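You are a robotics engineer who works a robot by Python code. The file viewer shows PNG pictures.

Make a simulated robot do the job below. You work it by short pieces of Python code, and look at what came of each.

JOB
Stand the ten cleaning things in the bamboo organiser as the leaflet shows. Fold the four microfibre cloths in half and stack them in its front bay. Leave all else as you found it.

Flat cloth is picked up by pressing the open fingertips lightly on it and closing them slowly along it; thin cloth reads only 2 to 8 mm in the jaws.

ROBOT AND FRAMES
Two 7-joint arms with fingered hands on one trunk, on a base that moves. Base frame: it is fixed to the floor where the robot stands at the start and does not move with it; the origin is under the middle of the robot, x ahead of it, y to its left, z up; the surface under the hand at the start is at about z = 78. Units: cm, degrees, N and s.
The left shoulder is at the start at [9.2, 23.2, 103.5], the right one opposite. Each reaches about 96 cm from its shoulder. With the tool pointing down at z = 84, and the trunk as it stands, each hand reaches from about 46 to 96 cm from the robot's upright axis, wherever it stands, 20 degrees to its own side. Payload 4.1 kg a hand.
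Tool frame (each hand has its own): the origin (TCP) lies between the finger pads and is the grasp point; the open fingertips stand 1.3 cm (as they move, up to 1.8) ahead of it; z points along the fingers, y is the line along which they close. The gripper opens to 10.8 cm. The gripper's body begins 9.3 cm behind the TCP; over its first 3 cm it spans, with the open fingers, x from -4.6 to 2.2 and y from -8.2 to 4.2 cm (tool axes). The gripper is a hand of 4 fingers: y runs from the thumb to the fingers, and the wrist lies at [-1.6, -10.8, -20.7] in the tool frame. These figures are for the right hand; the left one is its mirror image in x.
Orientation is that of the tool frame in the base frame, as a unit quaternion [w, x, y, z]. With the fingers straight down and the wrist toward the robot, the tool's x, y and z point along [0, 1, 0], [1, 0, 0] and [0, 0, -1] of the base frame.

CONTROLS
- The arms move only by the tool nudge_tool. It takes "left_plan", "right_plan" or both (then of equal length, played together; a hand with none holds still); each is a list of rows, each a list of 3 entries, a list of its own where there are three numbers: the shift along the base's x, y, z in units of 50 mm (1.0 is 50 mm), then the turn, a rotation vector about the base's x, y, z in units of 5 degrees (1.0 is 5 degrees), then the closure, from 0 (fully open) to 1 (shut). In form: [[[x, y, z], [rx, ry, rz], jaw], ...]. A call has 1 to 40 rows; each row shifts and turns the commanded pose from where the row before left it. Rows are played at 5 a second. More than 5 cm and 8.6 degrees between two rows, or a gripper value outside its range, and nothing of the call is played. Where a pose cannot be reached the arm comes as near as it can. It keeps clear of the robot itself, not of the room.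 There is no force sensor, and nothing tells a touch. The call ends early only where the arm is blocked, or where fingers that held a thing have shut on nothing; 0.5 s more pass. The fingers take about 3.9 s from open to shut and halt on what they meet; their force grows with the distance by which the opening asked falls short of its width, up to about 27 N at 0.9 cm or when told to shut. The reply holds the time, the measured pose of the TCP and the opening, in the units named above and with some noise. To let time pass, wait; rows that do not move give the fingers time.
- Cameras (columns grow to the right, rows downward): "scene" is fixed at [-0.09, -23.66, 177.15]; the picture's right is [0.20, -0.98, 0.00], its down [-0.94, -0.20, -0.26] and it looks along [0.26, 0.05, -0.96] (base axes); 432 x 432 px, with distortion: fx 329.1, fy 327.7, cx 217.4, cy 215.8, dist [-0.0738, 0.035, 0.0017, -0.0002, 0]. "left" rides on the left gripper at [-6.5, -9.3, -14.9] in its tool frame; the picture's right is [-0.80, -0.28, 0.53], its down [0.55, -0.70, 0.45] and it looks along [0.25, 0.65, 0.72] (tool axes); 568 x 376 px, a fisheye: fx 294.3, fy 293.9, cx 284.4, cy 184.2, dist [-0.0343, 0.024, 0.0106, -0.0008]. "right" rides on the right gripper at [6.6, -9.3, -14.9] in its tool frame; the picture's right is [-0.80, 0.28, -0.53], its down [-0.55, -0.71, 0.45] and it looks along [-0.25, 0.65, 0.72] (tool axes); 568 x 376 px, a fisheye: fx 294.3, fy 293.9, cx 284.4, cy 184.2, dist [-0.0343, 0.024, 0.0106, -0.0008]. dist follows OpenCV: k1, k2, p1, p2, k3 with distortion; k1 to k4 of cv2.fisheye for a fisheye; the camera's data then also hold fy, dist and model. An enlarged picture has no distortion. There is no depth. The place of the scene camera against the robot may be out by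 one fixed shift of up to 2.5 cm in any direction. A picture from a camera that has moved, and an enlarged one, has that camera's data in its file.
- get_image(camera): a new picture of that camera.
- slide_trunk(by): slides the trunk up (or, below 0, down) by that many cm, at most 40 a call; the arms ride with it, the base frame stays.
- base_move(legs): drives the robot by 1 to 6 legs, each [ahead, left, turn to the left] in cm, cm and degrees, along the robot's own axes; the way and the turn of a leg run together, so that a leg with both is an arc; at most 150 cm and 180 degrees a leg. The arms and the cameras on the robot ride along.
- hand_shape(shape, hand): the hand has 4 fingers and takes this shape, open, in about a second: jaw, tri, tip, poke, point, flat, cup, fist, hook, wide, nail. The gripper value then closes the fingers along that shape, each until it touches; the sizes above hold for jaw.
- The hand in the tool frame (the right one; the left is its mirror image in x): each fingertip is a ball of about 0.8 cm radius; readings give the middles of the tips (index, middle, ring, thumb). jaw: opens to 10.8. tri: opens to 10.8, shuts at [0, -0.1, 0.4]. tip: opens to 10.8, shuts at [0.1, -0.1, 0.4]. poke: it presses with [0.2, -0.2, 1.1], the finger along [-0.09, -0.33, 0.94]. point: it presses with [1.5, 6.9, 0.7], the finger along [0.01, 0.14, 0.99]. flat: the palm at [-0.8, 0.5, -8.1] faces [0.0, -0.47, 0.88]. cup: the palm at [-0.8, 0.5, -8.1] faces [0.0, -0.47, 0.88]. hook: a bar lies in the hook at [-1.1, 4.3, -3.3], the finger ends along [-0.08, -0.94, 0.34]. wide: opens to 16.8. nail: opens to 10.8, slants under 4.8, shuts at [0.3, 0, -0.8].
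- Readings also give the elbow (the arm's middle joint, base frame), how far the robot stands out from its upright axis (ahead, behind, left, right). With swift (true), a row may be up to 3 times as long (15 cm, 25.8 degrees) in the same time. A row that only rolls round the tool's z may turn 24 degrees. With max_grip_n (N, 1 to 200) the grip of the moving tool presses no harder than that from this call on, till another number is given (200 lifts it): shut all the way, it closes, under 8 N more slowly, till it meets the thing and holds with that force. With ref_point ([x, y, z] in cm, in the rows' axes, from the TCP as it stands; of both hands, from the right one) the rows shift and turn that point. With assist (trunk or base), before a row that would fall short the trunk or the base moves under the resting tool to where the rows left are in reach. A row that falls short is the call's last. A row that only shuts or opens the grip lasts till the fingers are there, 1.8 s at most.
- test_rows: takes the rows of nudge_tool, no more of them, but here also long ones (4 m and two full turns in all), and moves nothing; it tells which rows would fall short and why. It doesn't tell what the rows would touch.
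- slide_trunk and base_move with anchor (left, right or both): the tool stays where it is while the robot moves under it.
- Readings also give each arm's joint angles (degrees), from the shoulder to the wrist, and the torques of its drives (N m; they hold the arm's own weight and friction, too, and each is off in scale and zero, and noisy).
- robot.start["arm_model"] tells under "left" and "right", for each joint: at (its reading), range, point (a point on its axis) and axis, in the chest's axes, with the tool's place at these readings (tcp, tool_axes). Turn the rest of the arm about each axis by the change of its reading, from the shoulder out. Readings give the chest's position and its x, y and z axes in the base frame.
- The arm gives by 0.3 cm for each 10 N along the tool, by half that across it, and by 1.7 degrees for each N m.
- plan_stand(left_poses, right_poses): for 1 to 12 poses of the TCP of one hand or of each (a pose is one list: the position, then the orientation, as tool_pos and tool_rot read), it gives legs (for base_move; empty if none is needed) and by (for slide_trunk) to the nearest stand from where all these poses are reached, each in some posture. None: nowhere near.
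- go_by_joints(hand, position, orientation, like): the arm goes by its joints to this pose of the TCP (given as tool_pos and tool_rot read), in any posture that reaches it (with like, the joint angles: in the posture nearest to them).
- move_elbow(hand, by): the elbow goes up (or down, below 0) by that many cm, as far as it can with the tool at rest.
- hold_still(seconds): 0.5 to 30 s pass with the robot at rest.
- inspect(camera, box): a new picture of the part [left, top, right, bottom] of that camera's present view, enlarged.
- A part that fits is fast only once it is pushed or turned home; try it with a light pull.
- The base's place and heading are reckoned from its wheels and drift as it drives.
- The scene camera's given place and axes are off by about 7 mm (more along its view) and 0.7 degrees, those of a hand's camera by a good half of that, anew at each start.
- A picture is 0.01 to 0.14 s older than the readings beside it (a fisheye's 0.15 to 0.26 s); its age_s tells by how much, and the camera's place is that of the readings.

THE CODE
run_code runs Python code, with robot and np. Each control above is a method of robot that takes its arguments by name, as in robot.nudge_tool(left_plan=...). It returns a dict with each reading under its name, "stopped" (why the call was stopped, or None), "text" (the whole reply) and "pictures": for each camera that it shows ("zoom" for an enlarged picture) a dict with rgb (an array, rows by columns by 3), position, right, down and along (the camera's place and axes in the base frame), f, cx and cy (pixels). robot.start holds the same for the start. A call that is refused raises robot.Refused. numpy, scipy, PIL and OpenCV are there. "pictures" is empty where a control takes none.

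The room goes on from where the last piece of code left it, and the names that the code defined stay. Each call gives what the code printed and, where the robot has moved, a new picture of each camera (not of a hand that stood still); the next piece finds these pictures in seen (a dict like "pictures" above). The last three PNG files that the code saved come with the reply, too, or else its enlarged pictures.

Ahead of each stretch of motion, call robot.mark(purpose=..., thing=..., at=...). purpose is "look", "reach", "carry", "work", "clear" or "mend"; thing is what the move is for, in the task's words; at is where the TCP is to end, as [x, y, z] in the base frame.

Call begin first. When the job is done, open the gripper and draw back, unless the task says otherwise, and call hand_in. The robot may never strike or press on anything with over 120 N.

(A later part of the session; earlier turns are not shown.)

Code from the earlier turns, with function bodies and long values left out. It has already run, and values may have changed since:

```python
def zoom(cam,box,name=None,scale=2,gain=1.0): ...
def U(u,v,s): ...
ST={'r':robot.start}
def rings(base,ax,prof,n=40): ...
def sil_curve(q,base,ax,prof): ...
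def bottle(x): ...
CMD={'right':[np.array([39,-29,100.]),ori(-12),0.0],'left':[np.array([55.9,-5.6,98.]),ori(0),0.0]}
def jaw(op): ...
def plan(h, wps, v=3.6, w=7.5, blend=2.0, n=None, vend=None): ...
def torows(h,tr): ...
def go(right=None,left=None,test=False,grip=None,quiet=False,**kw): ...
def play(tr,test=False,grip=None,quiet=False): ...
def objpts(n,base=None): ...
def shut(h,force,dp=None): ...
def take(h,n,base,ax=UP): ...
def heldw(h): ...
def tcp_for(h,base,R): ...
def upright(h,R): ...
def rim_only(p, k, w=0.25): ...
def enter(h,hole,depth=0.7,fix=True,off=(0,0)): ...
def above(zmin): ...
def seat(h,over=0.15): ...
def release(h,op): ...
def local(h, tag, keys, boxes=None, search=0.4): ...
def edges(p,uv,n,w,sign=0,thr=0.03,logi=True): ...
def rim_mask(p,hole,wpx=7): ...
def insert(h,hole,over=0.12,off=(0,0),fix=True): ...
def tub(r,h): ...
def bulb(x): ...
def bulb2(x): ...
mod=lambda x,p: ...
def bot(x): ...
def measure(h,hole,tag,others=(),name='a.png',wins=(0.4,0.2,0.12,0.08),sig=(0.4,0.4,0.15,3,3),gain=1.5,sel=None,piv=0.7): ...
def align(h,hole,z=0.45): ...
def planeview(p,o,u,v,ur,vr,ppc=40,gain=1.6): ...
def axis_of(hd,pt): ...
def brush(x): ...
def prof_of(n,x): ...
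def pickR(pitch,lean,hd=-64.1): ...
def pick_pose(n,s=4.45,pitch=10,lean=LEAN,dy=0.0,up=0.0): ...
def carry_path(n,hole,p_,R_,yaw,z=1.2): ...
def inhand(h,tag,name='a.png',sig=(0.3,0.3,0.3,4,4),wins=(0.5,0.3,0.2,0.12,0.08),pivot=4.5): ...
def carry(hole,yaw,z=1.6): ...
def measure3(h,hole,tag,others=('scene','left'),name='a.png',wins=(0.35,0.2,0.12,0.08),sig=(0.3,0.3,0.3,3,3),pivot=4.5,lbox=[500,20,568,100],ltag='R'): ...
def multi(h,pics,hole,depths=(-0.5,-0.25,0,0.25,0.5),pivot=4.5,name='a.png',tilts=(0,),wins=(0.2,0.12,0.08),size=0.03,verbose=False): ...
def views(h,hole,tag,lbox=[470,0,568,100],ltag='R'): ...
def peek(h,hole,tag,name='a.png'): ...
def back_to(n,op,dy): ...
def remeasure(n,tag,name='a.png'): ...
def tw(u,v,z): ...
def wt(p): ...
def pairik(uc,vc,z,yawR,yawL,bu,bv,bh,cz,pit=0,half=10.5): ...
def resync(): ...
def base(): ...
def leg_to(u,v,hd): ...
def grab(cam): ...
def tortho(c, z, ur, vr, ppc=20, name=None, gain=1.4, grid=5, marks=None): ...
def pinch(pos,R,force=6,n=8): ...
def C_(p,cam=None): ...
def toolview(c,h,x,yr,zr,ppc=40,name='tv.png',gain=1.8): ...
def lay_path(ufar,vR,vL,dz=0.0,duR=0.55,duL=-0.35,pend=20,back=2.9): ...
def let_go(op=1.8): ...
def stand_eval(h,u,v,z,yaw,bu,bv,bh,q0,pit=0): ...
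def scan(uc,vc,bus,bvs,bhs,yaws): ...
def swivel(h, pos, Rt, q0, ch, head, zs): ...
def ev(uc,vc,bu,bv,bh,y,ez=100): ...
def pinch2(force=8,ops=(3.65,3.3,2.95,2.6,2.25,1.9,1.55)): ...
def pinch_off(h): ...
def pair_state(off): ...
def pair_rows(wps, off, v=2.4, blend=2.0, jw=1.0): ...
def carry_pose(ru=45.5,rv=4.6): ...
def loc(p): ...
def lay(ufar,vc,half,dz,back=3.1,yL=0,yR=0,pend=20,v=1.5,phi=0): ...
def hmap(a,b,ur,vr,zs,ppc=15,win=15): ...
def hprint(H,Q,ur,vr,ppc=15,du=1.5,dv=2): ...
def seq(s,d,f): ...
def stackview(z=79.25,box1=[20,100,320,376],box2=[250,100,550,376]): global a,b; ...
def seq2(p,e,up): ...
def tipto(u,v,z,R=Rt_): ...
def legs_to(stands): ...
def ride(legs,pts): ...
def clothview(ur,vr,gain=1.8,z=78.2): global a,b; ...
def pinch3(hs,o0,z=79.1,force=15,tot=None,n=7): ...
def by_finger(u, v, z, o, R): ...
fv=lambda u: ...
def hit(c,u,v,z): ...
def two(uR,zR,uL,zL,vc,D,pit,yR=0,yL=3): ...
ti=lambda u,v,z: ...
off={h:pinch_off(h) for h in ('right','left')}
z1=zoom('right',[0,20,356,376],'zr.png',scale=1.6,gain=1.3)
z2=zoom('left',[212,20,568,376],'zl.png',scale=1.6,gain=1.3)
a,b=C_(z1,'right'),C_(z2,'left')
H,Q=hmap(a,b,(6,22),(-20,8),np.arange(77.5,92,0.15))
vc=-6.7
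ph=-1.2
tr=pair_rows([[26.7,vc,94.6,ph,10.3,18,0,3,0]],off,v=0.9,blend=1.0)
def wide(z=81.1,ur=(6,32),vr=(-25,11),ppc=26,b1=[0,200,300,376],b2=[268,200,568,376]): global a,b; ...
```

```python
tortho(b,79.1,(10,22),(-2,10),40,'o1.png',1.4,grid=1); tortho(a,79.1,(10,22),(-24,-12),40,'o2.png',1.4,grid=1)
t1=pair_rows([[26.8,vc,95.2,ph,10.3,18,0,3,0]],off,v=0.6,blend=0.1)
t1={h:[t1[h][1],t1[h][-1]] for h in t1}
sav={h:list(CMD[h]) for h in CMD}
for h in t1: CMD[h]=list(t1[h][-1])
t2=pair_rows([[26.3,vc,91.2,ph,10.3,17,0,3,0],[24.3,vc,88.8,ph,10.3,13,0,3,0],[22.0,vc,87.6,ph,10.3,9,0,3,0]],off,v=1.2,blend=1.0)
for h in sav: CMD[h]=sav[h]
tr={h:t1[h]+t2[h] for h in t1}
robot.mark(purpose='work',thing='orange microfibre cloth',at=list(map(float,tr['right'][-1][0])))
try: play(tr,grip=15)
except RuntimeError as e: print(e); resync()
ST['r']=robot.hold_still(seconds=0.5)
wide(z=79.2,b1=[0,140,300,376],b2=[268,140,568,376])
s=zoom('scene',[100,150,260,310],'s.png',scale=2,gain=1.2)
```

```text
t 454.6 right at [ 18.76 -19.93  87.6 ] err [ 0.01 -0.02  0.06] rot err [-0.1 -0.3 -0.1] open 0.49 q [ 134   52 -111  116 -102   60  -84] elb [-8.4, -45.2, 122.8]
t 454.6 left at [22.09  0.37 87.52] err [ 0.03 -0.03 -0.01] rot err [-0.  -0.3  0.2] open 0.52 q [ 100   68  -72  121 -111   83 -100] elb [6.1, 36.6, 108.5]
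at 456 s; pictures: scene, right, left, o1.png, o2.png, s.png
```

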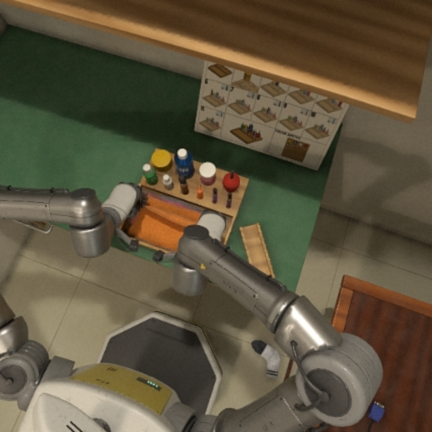

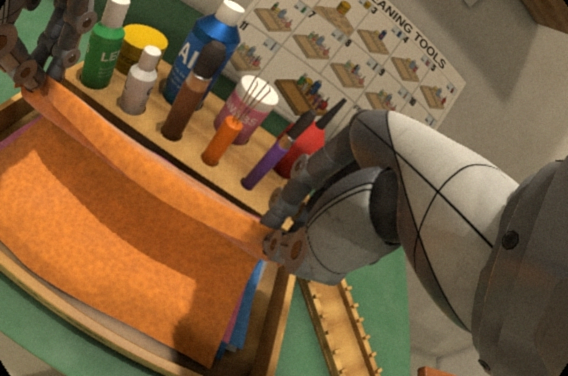

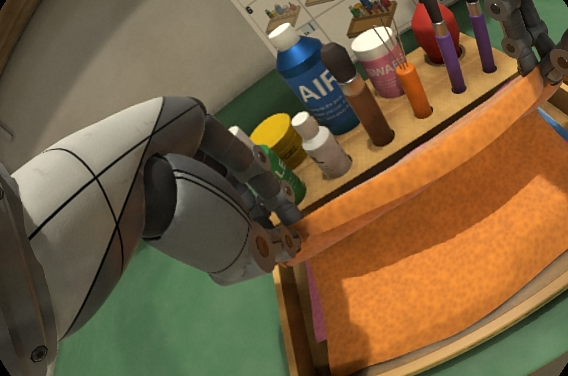

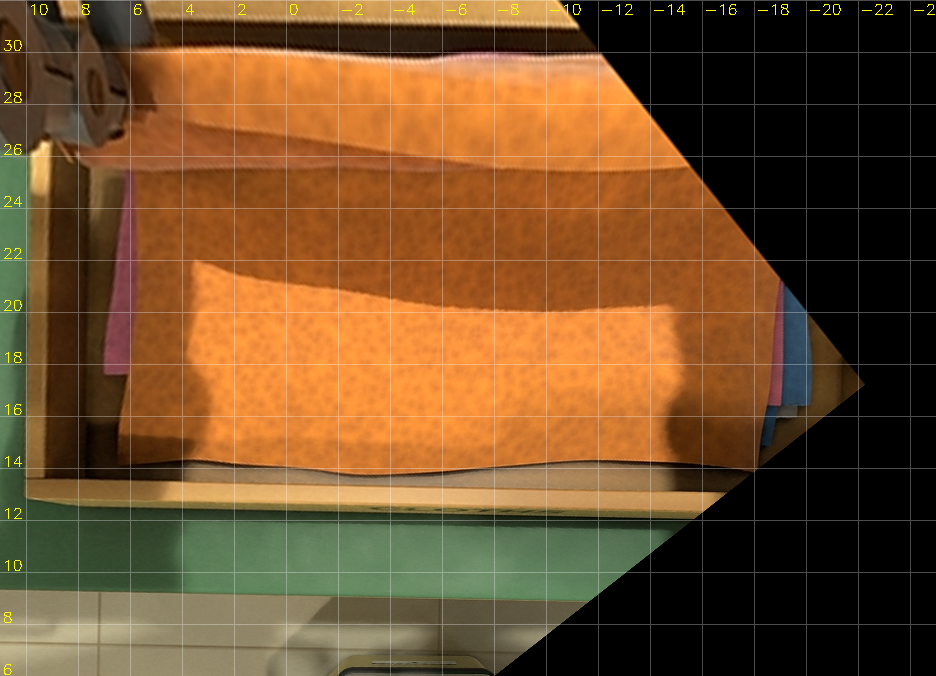

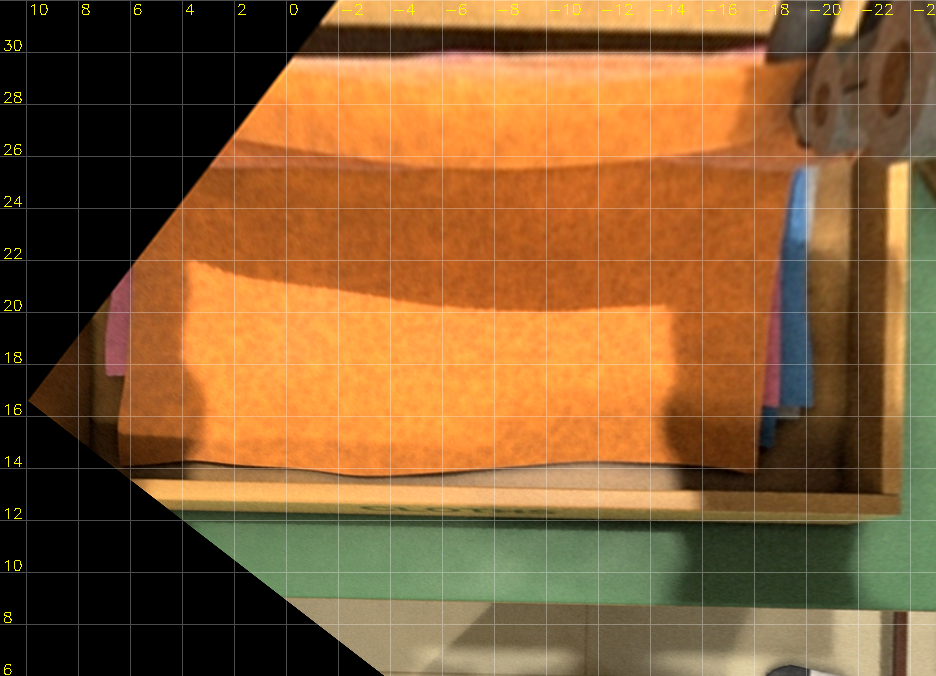

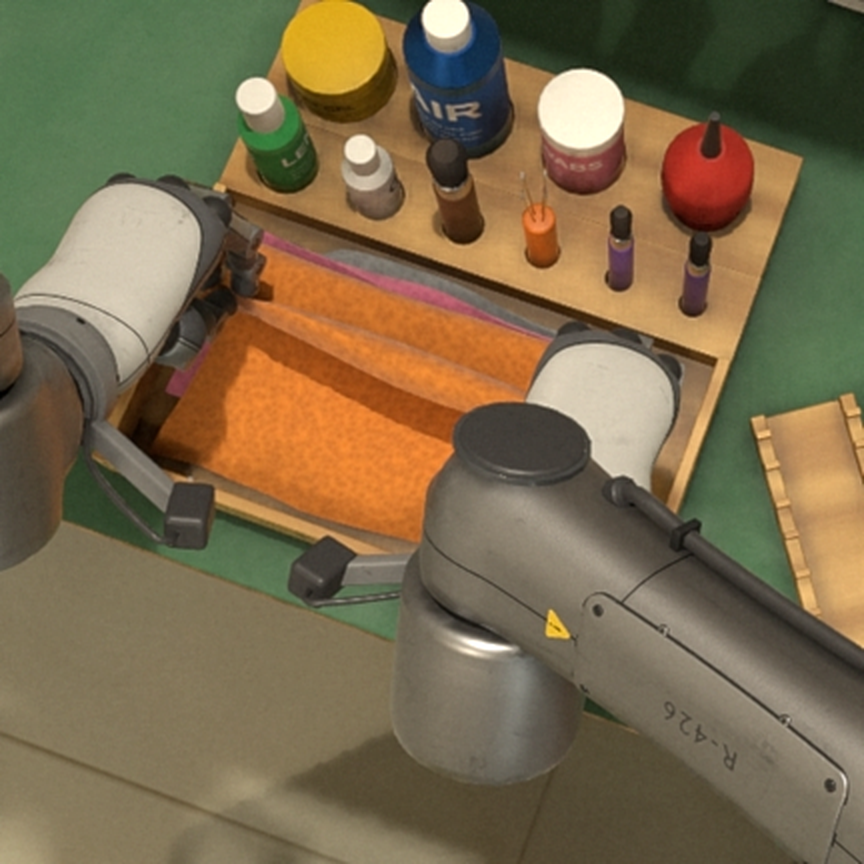

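```python
z1=zoom('right',[0,40,320,330],'zr.png',scale=1.8,gain=1.4); z2=zoom('left',[248,30,568,320],'zl.png',scale=1.8,gain=1.4)
a,b=C_(z1,'right'),C_(z2,'left'); print(z1['rgb'].shape,z2['rgb'].shape)
H,Q=hmap(a,b,(18,29),(-20,8),np.arange(79,89,0.15),win=11); hprint(H,Q,(18,29),(-20,8),du=0.7)
```

```text
(568, 568, 3) (568, 568, 3)
u\v       7      5      3      1     -1     -3     -5     -7     -9    -11    -13    -15    -17    -19
28.0  84.40  81.10  82.00  82.30  82.90  81.70  81.70  81.85  82.75  81.85  82.75  82.60  82.00  80.35
27.3  82.15  80.80  83.05  82.75  82.90  82.45  82.45  82.60  82.45  82.60  83.35  82.60  82.60  86.20
26.6  86.95  83.50  82.75  83.50  83.35  83.20  83.20  83.20  83.20  83.35  83.35  83.35  83.20    .  
25.9  79.00  79.30  83.20  84.25  84.10  84.10  83.95  83.95  83.95  84.10  84.10  84.10  87.10    .  
25.2  79.00  87.25  79.00  84.85  84.85  84.70  84.70  84.70  84.70  84.55  85.45  85.45  83.50  79.00
24.5  79.00  80.80  80.05  85.60  85.60  85.45  85.45  85.45  85.45  85.30  86.20  85.75  80.05  79.60
23.8  79.00  82.00  81.40  86.05  86.35  86.20  86.20  86.20  86.20  86.05  86.35  86.35  80.80  79.45
23.1  81.70  83.05  83.05  86.95  86.95  86.95  86.95  87.10  86.05  86.80  87.70  86.80  81.85  79.45
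22.4  81.70  82.60  79.00  87.70  87.40  87.40  86.65  87.70  88.45  86.80  88.30  83.05  80.05  79.60
21.7  81.70  79.90  79.60  79.45  87.70  87.55  87.40  87.40  87.40  87.40  87.55  84.10  84.55  79.60
21.0  81.85  79.75  79.90  79.60  88.45  79.45  88.15  88.15  88.30  88.90  88.30  86.20  84.70  79.45
20.3  81.70  79.90  79.90  79.75  79.60  79.60  79.60  79.60  79.45  79.45  79.15  79.60  79.75  79.45
19.6  79.15  84.10  79.90  79.60  79.60  79.75  79.60  79.45  79.60  79.30  79.45  79.45  79.75  85.15
18.9  79.15  79.90  80.05  79.75  79.75  84.10  83.50  82.00  79.60  79.75  80.95  79.60  79.90  85.00
18.2  80.95  79.75  80.05  79.75  79.90  79.90  82.75  83.35  79.75  79.75  79.90  79.75  79.90  85.00
at 456 s; pictures: zr.png, zl.png
```

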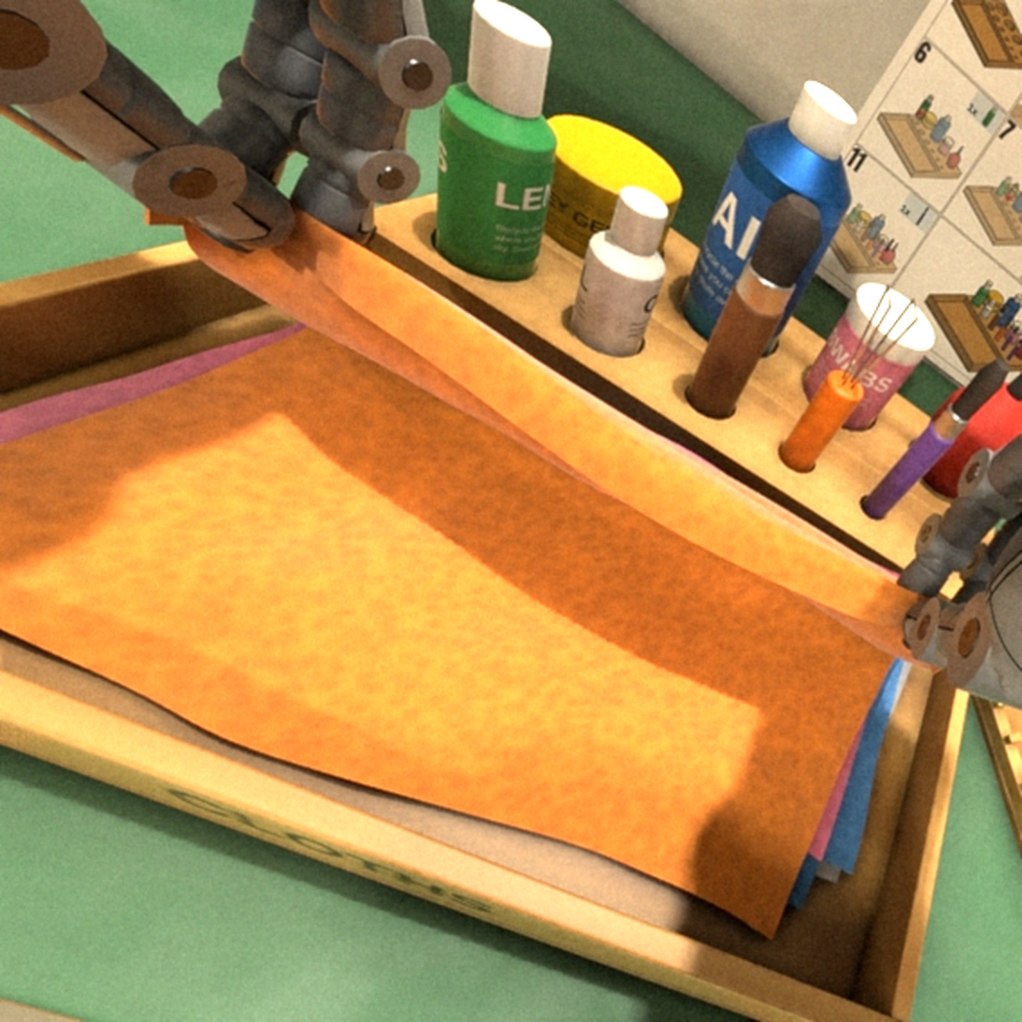

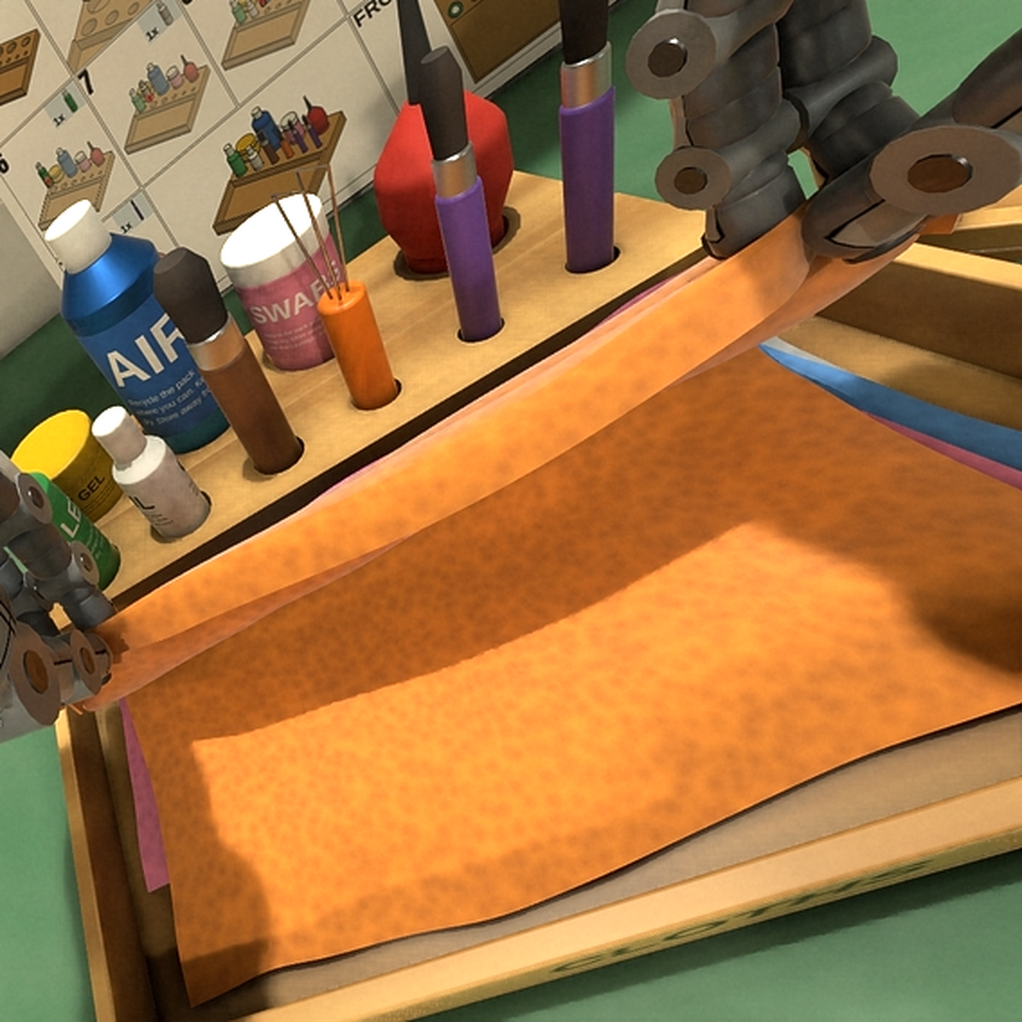

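```python
tr=pair_rows([[19.2,-6.2,85.6,-0.9,10.3,6,0,3,0],[16.7,-5.85,83.0,-0.7,10.3,4,0,3,0],[16.3,-5.8,81.9,-0.7,10.3,4,0,3,0]],off,v=1.1,blend=0.8)
robot.mark(purpose='work',thing='orange microfibre cloth',at=list(map(float,tr['right'][-1][0])))
try: play(tr,grip=15)
except RuntimeError as e: print(e); resync()
ST['r']=robot.hold_still(seconds=0.5)
z1=zoom('right',[0,40,320,330],'zr.png',scale=1.8,gain=1.4); z2=zoom('left',[248,30,568,320],'zl.png',scale=1.8,gain=1.4)
a,b=C_(z1,'right'),C_(z2,'left')
s=zoom('scene',[100,150,260,310],'s.png',scale=2,gain=1.2)
```

```text
t 458.3 right at [ 13.29 -18.2   81.94] err [-0.04  0.01  0.07] rot err [ 0.2  0.1 -0. ] open 0.49 q [ 132   49 -110  123 -103   60  -74] elb [-6.3, -43.5, 122.0]
t 458.3 left at [16.48  2.1  81.88] err [ 0.02 -0.03  0.01] rot err [-0.2 -0.1  0.1] open 0.52 q [  97   69  -74  130 -111   83  -92] elb [5.9, 37.8, 107.1]
at 459 s; pictures: scene, right, left, zr.png, zl.png, s.png
```

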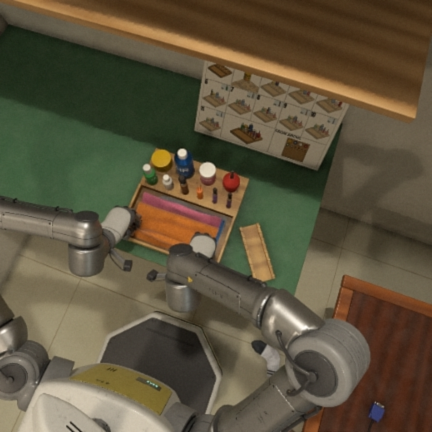

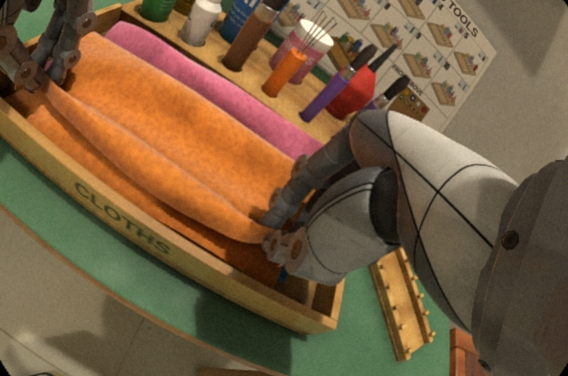

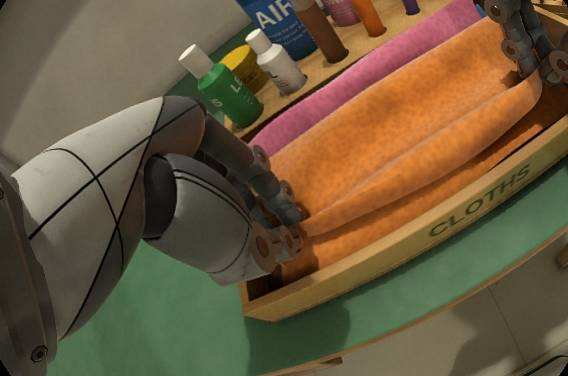

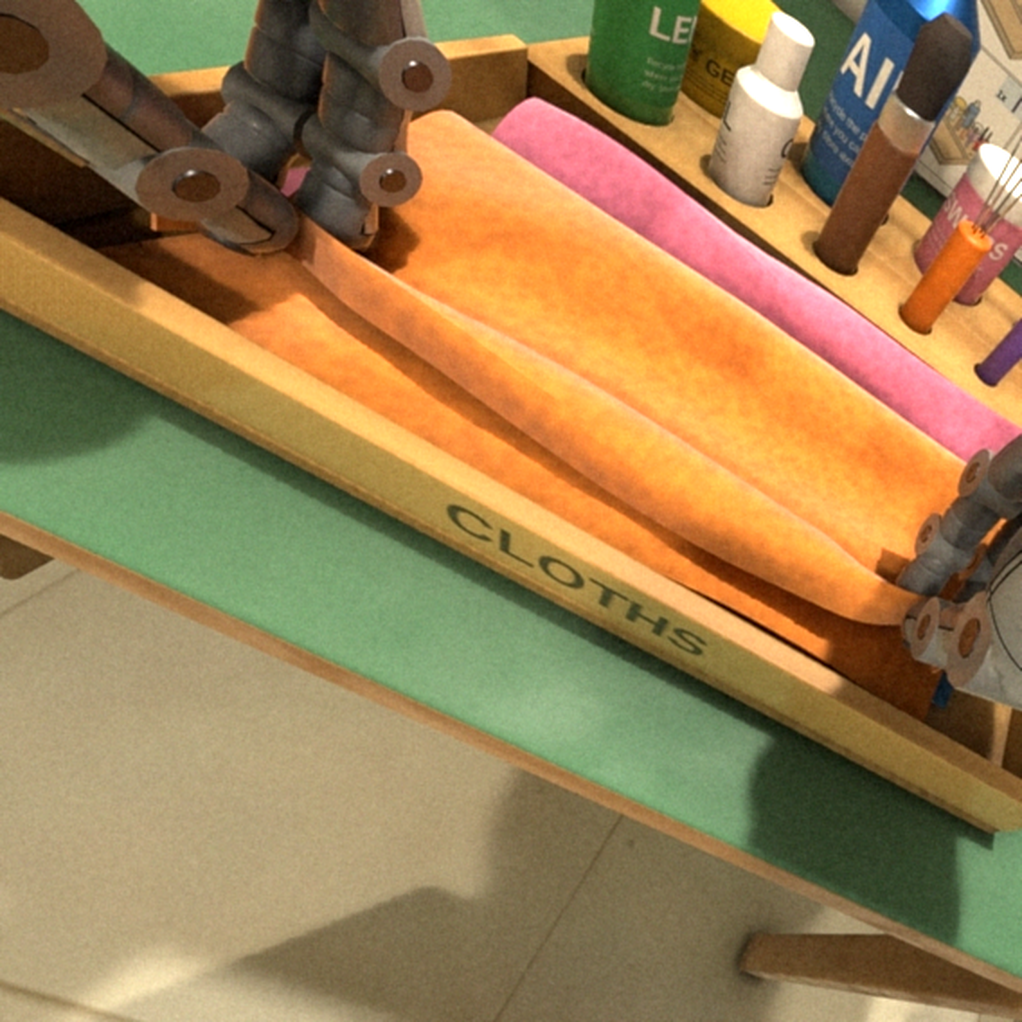

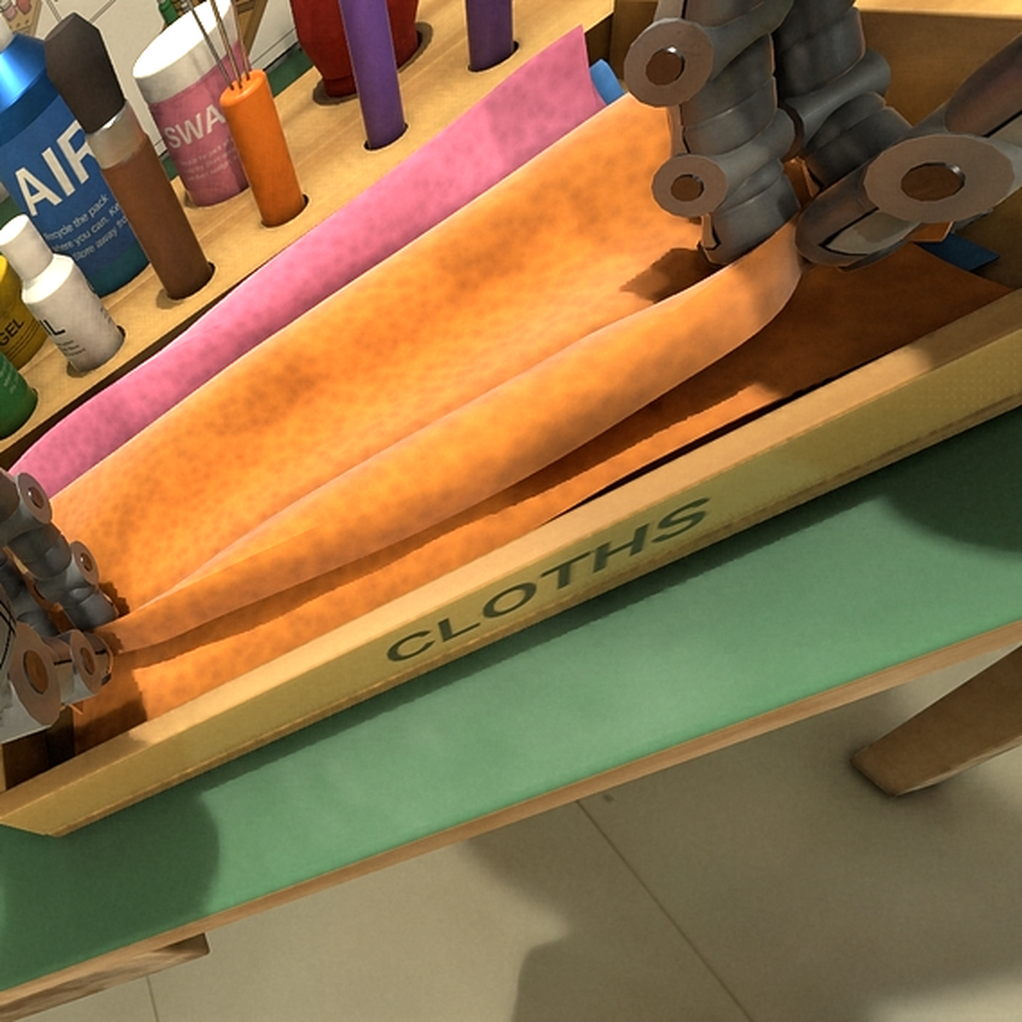

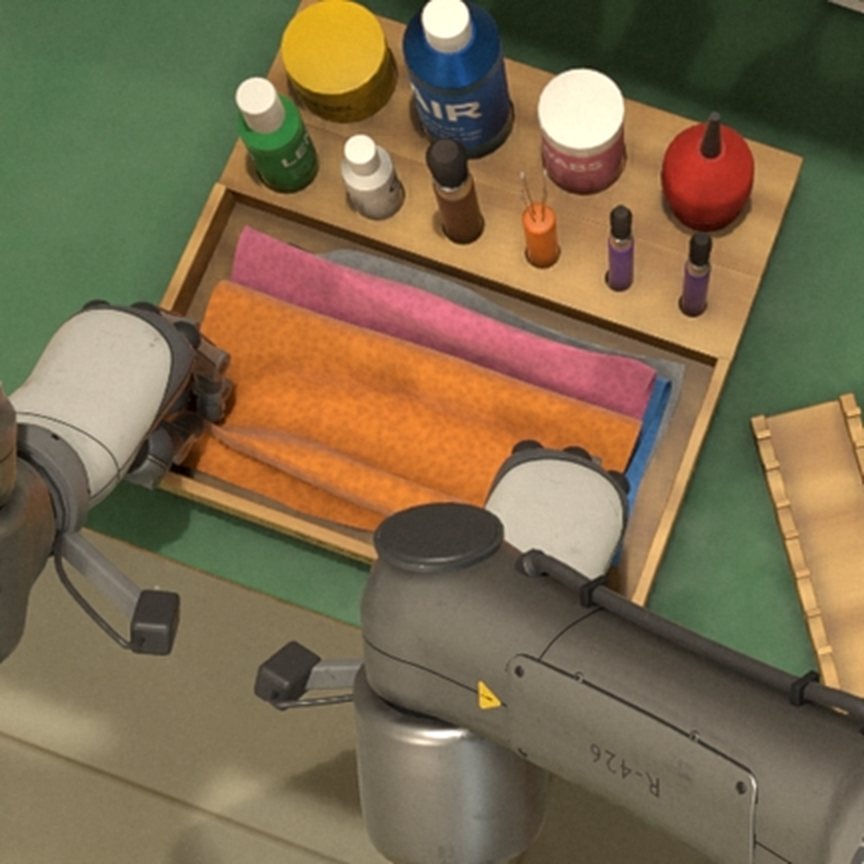

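```python
H,Q=hmap(a,b,(13,29),(-16,4),np.arange(78.8,85,0.08),ppc=25,win=15); 
def hp(H,Q,ur,vr,ppc,du,dv):
    vs=np.arange(vr[1]-1,vr[0],-dv); print('u\\v  '+' '.join(f'{v:6.0f}' for v in vs))
    for u in np.arange(ur[1]-0.5,ur[0],-du):
        i=int((ur[1]-u)*ppc); print(f'{u:4.1f} '+' '.join((f'{H[i,int((vr[1]-v)*ppc)]:6.2f}' if Q[i,int((vr[1]-v)*ppc)]>0.55 else '   .  ') for v in vs))
hp(H,Q,(13,29),(-16,4),25,0.5,2)
sc=C_(s,'scene')
tortho(sc,81.1,(10,32),(-25,11),26,'o1.png',1.3,grid=2)
for nm,c,p in [('edge R',a,(600,485)),('edge L',b,(500,488)),('ridge R',a,(640,412)),('ridge L',b,(470,400)),('fold R',a,(720,280)),('fold L',b,(330,290))]:
    print(nm,[wt(hit(c,*U(*p,1.8),z)).round(2).tolist() for z in (80,81,82,83)])
```

```text
u\v       3      1     -1     -3     -5     -7     -9    -11    -13    -15
28.5  81.12  81.36  81.28  81.04  80.88  81.20  81.60  79.92    .      .  
28.0  81.44  81.68  81.60  81.60  81.20  81.52  78.80  78.80  78.80  82.56
27.5  81.60  81.84  81.68  81.52  81.52  81.68  79.20  79.12  79.04  79.04
27.0  81.76  82.00  81.76  81.76  81.84  82.00  79.60  79.52  79.44  79.44
26.5  82.48  82.16  82.08  82.00  82.16  82.32  79.92  79.92  79.84  79.76
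26.0  82.80  82.48  82.40  82.32  82.48  82.64  80.32  80.24  80.24  80.16
25.5  80.32  80.40  80.48  82.64  80.72  80.72  80.72  80.64  80.56  80.64
25.0  80.56  80.80  80.88  80.88  80.96  81.12  81.04  80.88  81.04  80.80
24.5  80.96  81.04  81.12  81.04  81.28  81.52  81.28  81.04  81.20  81.04
24.0  81.36  81.28  81.52  81.44  81.52  81.52  81.44  81.28  81.36  81.28
23.5  81.52  81.44  81.68  81.76  81.76  81.68  81.68  81.60  81.60  81.60
23.0  81.92  81.84  81.92  82.00  82.08  82.08  82.08  82.00  82.00  82.00
22.5  82.48  84.64  82.32  82.56  82.48  82.48  82.40  82.40  82.32  79.68
22.0  82.56  83.20  82.72  82.80  82.88  82.88  82.80  80.72  82.72  84.56
21.5  81.36  81.68  83.12  83.20  83.28  83.84  83.20  80.88  83.12  79.44
21.0  81.28  83.36  83.52  83.60  84.32  83.60  83.60  80.00  83.52  84.88
20.5  80.64  83.76  83.84  83.92  84.64  84.00  79.84  79.84  79.92  79.28
20.0  82.48  84.16  84.24  84.96  79.76  84.40  79.68  79.76  79.84  79.44
19.5  80.32  84.56  79.76  84.72  79.76  79.68  79.76  79.84  79.84  79.84
19.0  80.24  84.96  79.76  79.12  79.76  79.76  79.84  79.84  79.92  79.84
18.5  79.92  79.60  79.84  79.76  80.00  79.92  79.84  79.84  80.08  80.00
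18.0  79.84  79.76  80.16  80.32  80.24  80.40  80.16  80.00  80.24  79.92
17.5  79.84  80.40  80.48  80.72  80.80  81.20  80.88  80.80  84.64  79.60
17.0  82.40  81.20  81.52  81.52  81.52  81.60  81.52  81.28  82.80  80.32
16.5  81.92  81.44  81.76  81.84  81.92  81.92  81.84  81.76  80.96  82.00
16.0  79.28  81.92  82.00  82.80  82.96  82.00  78.96  82.00  81.68  82.00
15.5  79.44  79.44  78.88  81.92  78.80  79.04  79.28  78.80  82.32  80.64
15.0  79.76  79.60  79.20  79.52  79.52  79.44  79.60  79.60  79.44  80.80
14.5  79.28  79.20  79.12  79.04  79.52  79.52  80.48  78.80  78.96  78.80
14.0  78.80  78.80  79.12  79.28  79.36  79.44  78.80  78.88  78.80  79.60
13.5  79.28  79.04  79.12  79.60  79.04  79.52  79.36  79.84  79.20  80.56
edge R [[16.43, 1.38, 80.0], [15.76, 0.72, 81.0], [15.09, 0.06, 82.0], [14.42, -0.6, 83.0]]
edge L [[24.46, -8.54, 80.0], [23.27, -8.13, 81.0], [22.07, -7.71, 82.0], [20.87, -7.3, 83.0]]
ridge R [[18.39, 2.29, 80.0], [17.6, 1.58, 81.0], [16.8, 0.86, 82.0], [16.01, 0.15, 83.0]]
ridge L [[28.34, -9.84, 80.0], [26.88, -9.34, 81.0], [25.43, -8.84, 82.0], [23.98, -8.34, 83.0]]
fold R [[22.87, 4.25, 80.0], [21.8, 3.42, 81.0], [20.74, 2.58, 82.0], [19.68, 1.75, 83.0]]
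fold L [[39.16, -10.19, 80.0], [37.0, -9.67, 81.0], [34.84, -9.15, 82.0], [32.68, -8.63, 83.0]]
at 459 s; pictures: o1.png
```

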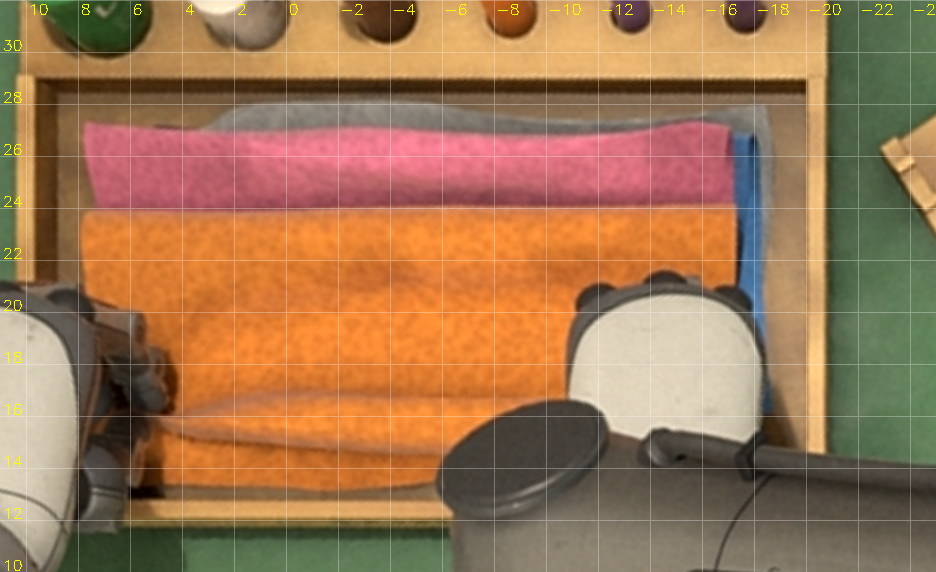

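```python
tortho(b,81.1,(10,32),(-25,11),26,'o1.png',1.3,grid=2); tortho(a,81.1,(10,32),(-25,11),26,'o2.png',1.3,grid=2)
for c in (a,b): print({k:(np.round(v,2) if k!='rgb' and not isinstance(v,str) and v is not None else None) for k,v in c.items() if k!='rgb'}, wt(np.array(c['position'])))
```

```text
{'f': np.float64(317.3), 'cx': np.float64(525.3), 'cy': np.float64(282.0), 'position': array([  3.92, -10.14,  96.47]), 'right': array([ 0.11, -0.83,  0.55]), 'down': array([-0.75, -0.43, -0.5 ]), 'along': array([ 0.65, -0.36, -0.67])} [ 5.35 -9.47 96.47]
{'f': np.float64(313.5), 'cx': np.float64(43.2), 'cy': np.float64(304.9), 'position': array([ 5.76, -3.07, 95.28]), 'right': array([-0.33, -0.77, -0.55]), 'down': array([-0.61,  0.62, -0.5 ]), 'along': array([ 0.72,  0.17, -0.67])} [ 6.14 -2.21 95.28]
at 459 s; pictures: o1.png, o2.png
```

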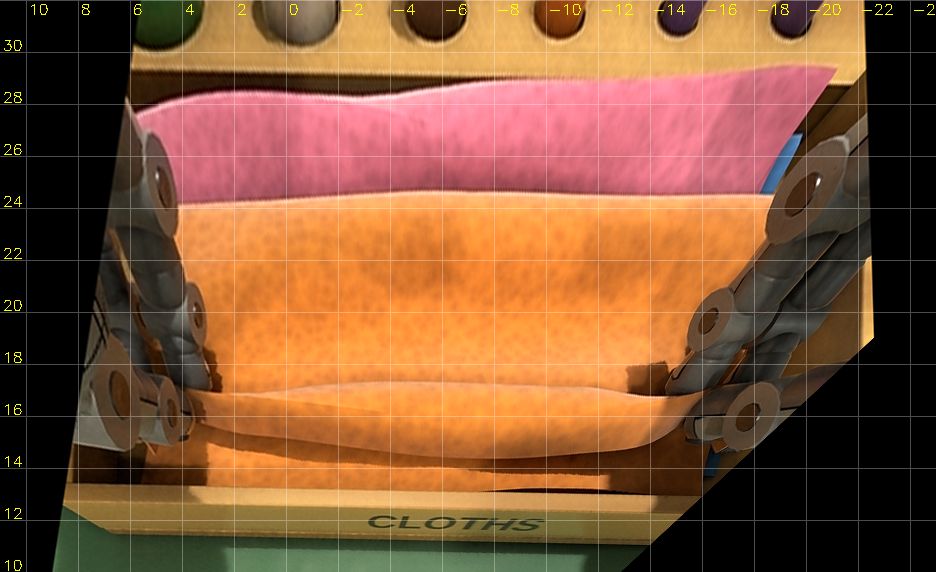

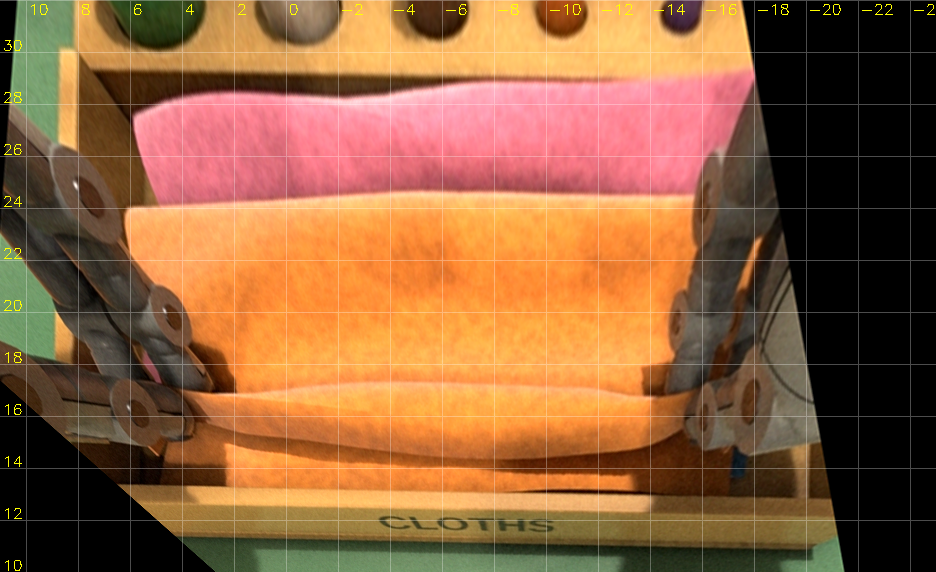

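```python
t1=pair_rows([[17.3,-5.8,81.6,-0.7,10.25,2,0,3,0]],off,v=0.6,blend=0.1)
tr={}
for h in t1:
    p,R,_=t1[h][-1]
    tr[h]=[t1[h][1],t1[h][2],t1[h][-1]]+[(p,R,jaw(1.3)),(p,R,jaw(1.8)),(p+[0,0,0.1],R,jaw(2.3)),(p+[0,0,0.3],R,jaw(2.6)),(p+[0,0,0.8],R,jaw(2.6)),(p+[0,0,1.8],R,jaw(2.6)),(p+[0,0,3.2],R,jaw(2.6)),(p+[0,0,4.8],R,jaw(2.6)),(p+[0,0,6.0],R,jaw(2.6)),(p+[0,0,6.5],R,jaw(2.6))]
robot.mark(purpose='clear',thing='orange microfibre cloth',at=list(map(float,tr['right'][-1][0])))
try: play(tr,grip=15)
except RuntimeError as e: print(e); resync()
ST['r']=robot.hold_still(seconds=0.8)
stackview(79.5,[0,60,310,376],[260,60,568,376])
s=zoom('scene',[100,150,260,310],'s.png',scale=2,gain=1.2)
```

```text
t 462.7 right at [ 14.34 -18.29  88.1 ] err [0.02 0.01 0.01] rot err [-0.1 -0.  -0. ] open 2.59 q [ 135   53 -109  117  -92   61  -89] elb [-9.2, -45.4, 123.4]
t 462.7 left at [17.45  1.96 88.  ] err [ 0.01  0.03 -0.08] rot err [ 0.1 -0.3  0.2] open 2.59 q [ 102   70  -70  123 -102   85 -101] elb [4.8, 37.9, 109.4]
at 464 s; pictures: scene, right, left, o1.png, o2.png, s.png
```

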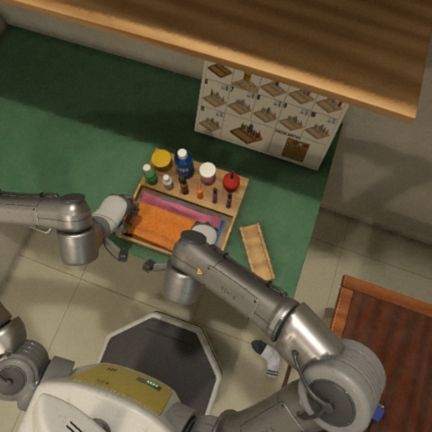

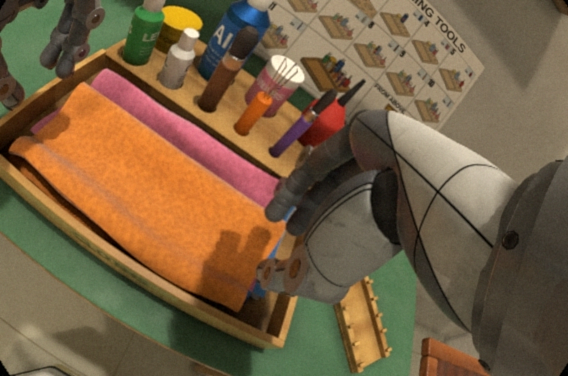

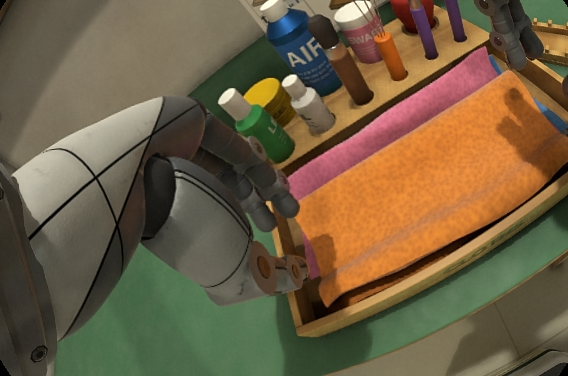

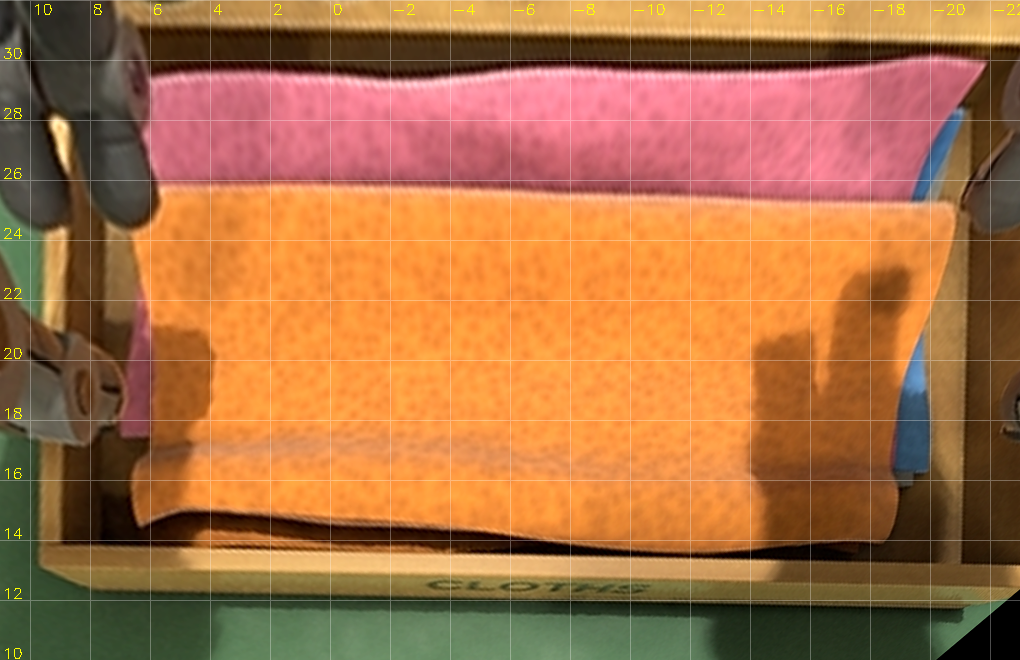

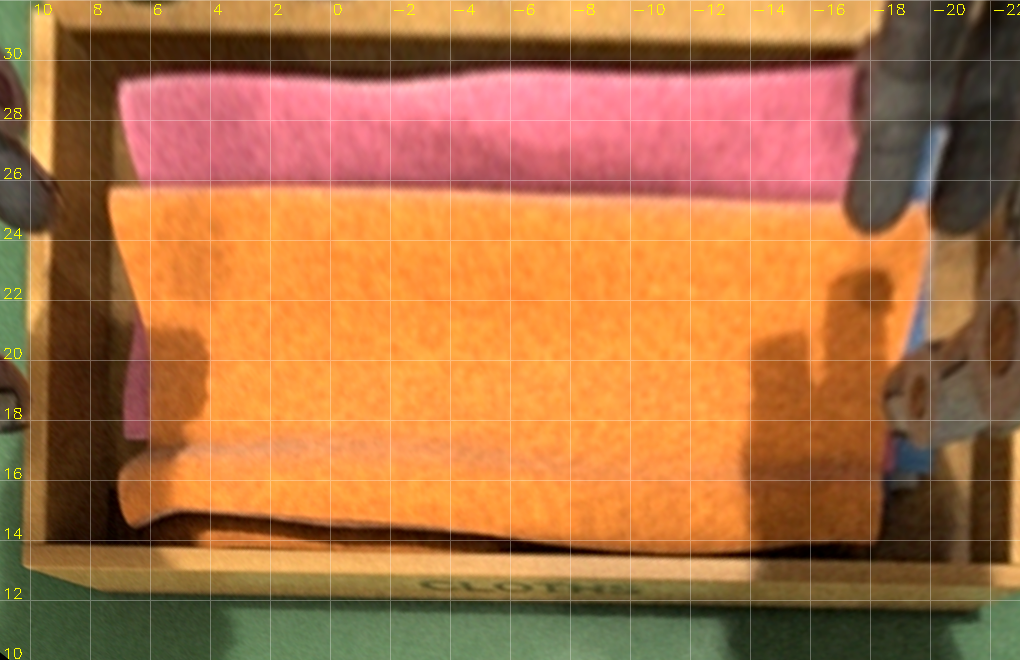

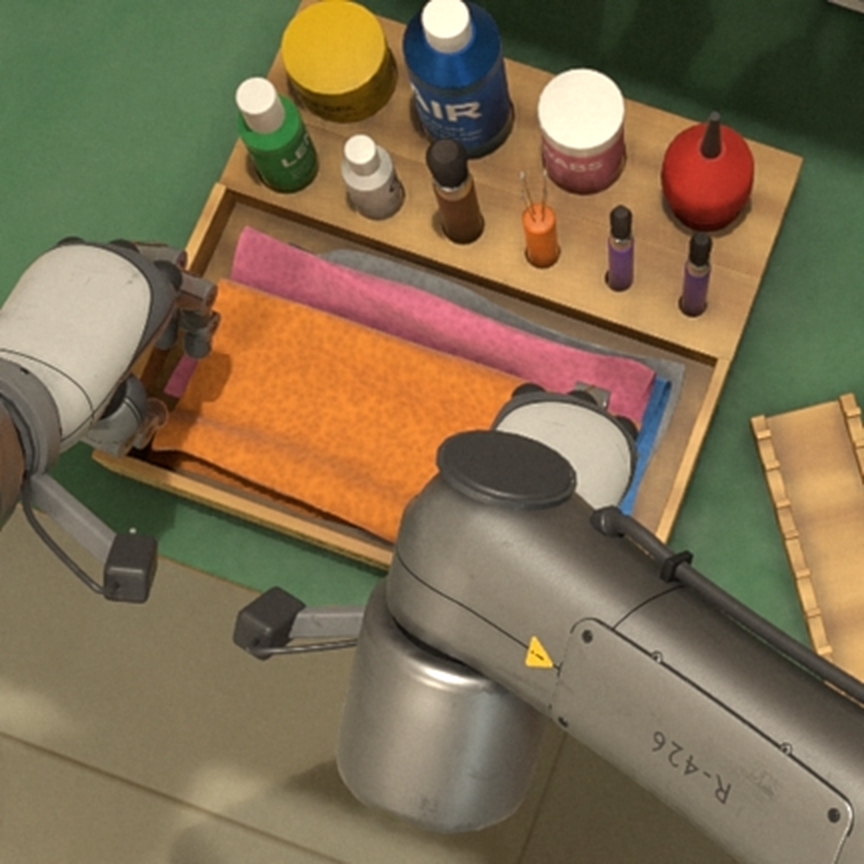

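```python
H,Q=hmap(a,b,(13,29),(-20,8),np.arange(78.8,83.5,0.08),ppc=25,win=21); hp(H,Q,(13,29),(-20,8),25,0.75,2)
z1=zoom('left',[280,190,440,340],'zl.png',scale=1.6,gain=1.8)
z2=zoom('right',[0,70,150,220],'zr.png',scale=1.6,gain=1.8)
z3=zoom('right',[170,200,310,340],'zr2.png',scale=1.6,gain=1.8)
```

```text
u\v       7      5      3      1     -1     -3     -5     -7     -9    -11    -13    -15    -17    -19
28.5    .    80.96  81.12  81.04  80.96  80.96  82.24  80.96  82.16  82.08  82.08  82.00    .      .  
27.8    .    81.12  81.84  81.76  81.68  81.60  82.72  81.68  81.60  82.80  82.48  82.48    .      .  
27.0    .    82.16  82.56  82.32  82.16  82.16  83.12  82.08  82.32  83.28  83.20  82.88    .      .  
26.2    .    82.56  83.12  82.88  82.56  82.48  83.36  82.80  79.20  82.64  82.72  82.56    .      .  
25.5  81.68  81.44  80.48  83.12  83.04  80.40  80.32  80.16  83.20  80.00  79.92  79.76    .    80.56
24.8  81.76  81.36  81.36  81.36  81.36  81.28  81.20  81.12  81.12  80.64  80.80  80.72    .    82.00
24.0    .    82.88  82.00  82.32  81.92  81.92  81.44  81.68  81.20  81.12  81.04  80.96    .    82.16
23.2    .    83.44  82.88  83.20  83.20  82.80  81.84  82.08  82.00  81.60  81.84  81.36    .    82.08
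22.5    .    81.04  83.44  83.44  81.28  83.20  82.88  83.04  82.96  82.88  82.72  82.72  80.56  81.12
21.8  79.28  80.56  80.80  80.64  80.72  80.80  80.72  80.88  80.80  83.44  83.44  81.04  81.36  81.20
21.0  79.28  80.40  80.40  80.08  80.32  79.92  79.92  80.00  80.08  80.16  80.24  80.16  81.84  80.88
20.2  79.36  79.92  80.16  80.08  80.00  79.84  79.84  79.84  79.84  79.84  80.08  79.84  80.64  80.32
19.5  79.04  82.96  79.92  80.00  80.00  79.76  79.76  79.92  79.84  79.92  80.00  80.24  79.92    .  
18.8  79.28  80.00  80.16  79.68  79.84  79.92  79.92  79.92  79.92  79.92  80.00  79.68  80.08    .  
18.0  79.20  80.08  80.08  79.84  79.92  80.08  79.84  80.08  79.92  80.00  80.08  79.76  80.16    .  
17.2  79.28  80.08  80.16  79.84  80.08  80.16  80.08  80.16  80.00  80.08  80.08  79.92    .      .  
16.5    .    80.48  80.56    .      .    80.64  82.40  80.40  80.16  80.32  80.24  80.08    .      .  
15.8    .    78.80  78.80  81.12  81.12  81.04  80.96  80.88    .    80.56  80.40    .      .      .  
15.0    .    79.76  80.88  80.00  81.28  79.36  78.80  80.96  80.88  80.80  80.88    .    81.36  80.08
14.2  78.80  79.76  79.76  81.28  78.88  81.28  81.12  80.64  78.80    .    80.88  79.60  78.80    .  
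13.5  79.60  80.40  78.96  83.44  80.96  79.60  78.80  80.88  80.48  78.80  80.16  80.00  78.88  79.60
at 464 s; pictures: zl.png, zr.png, zr2.png
```

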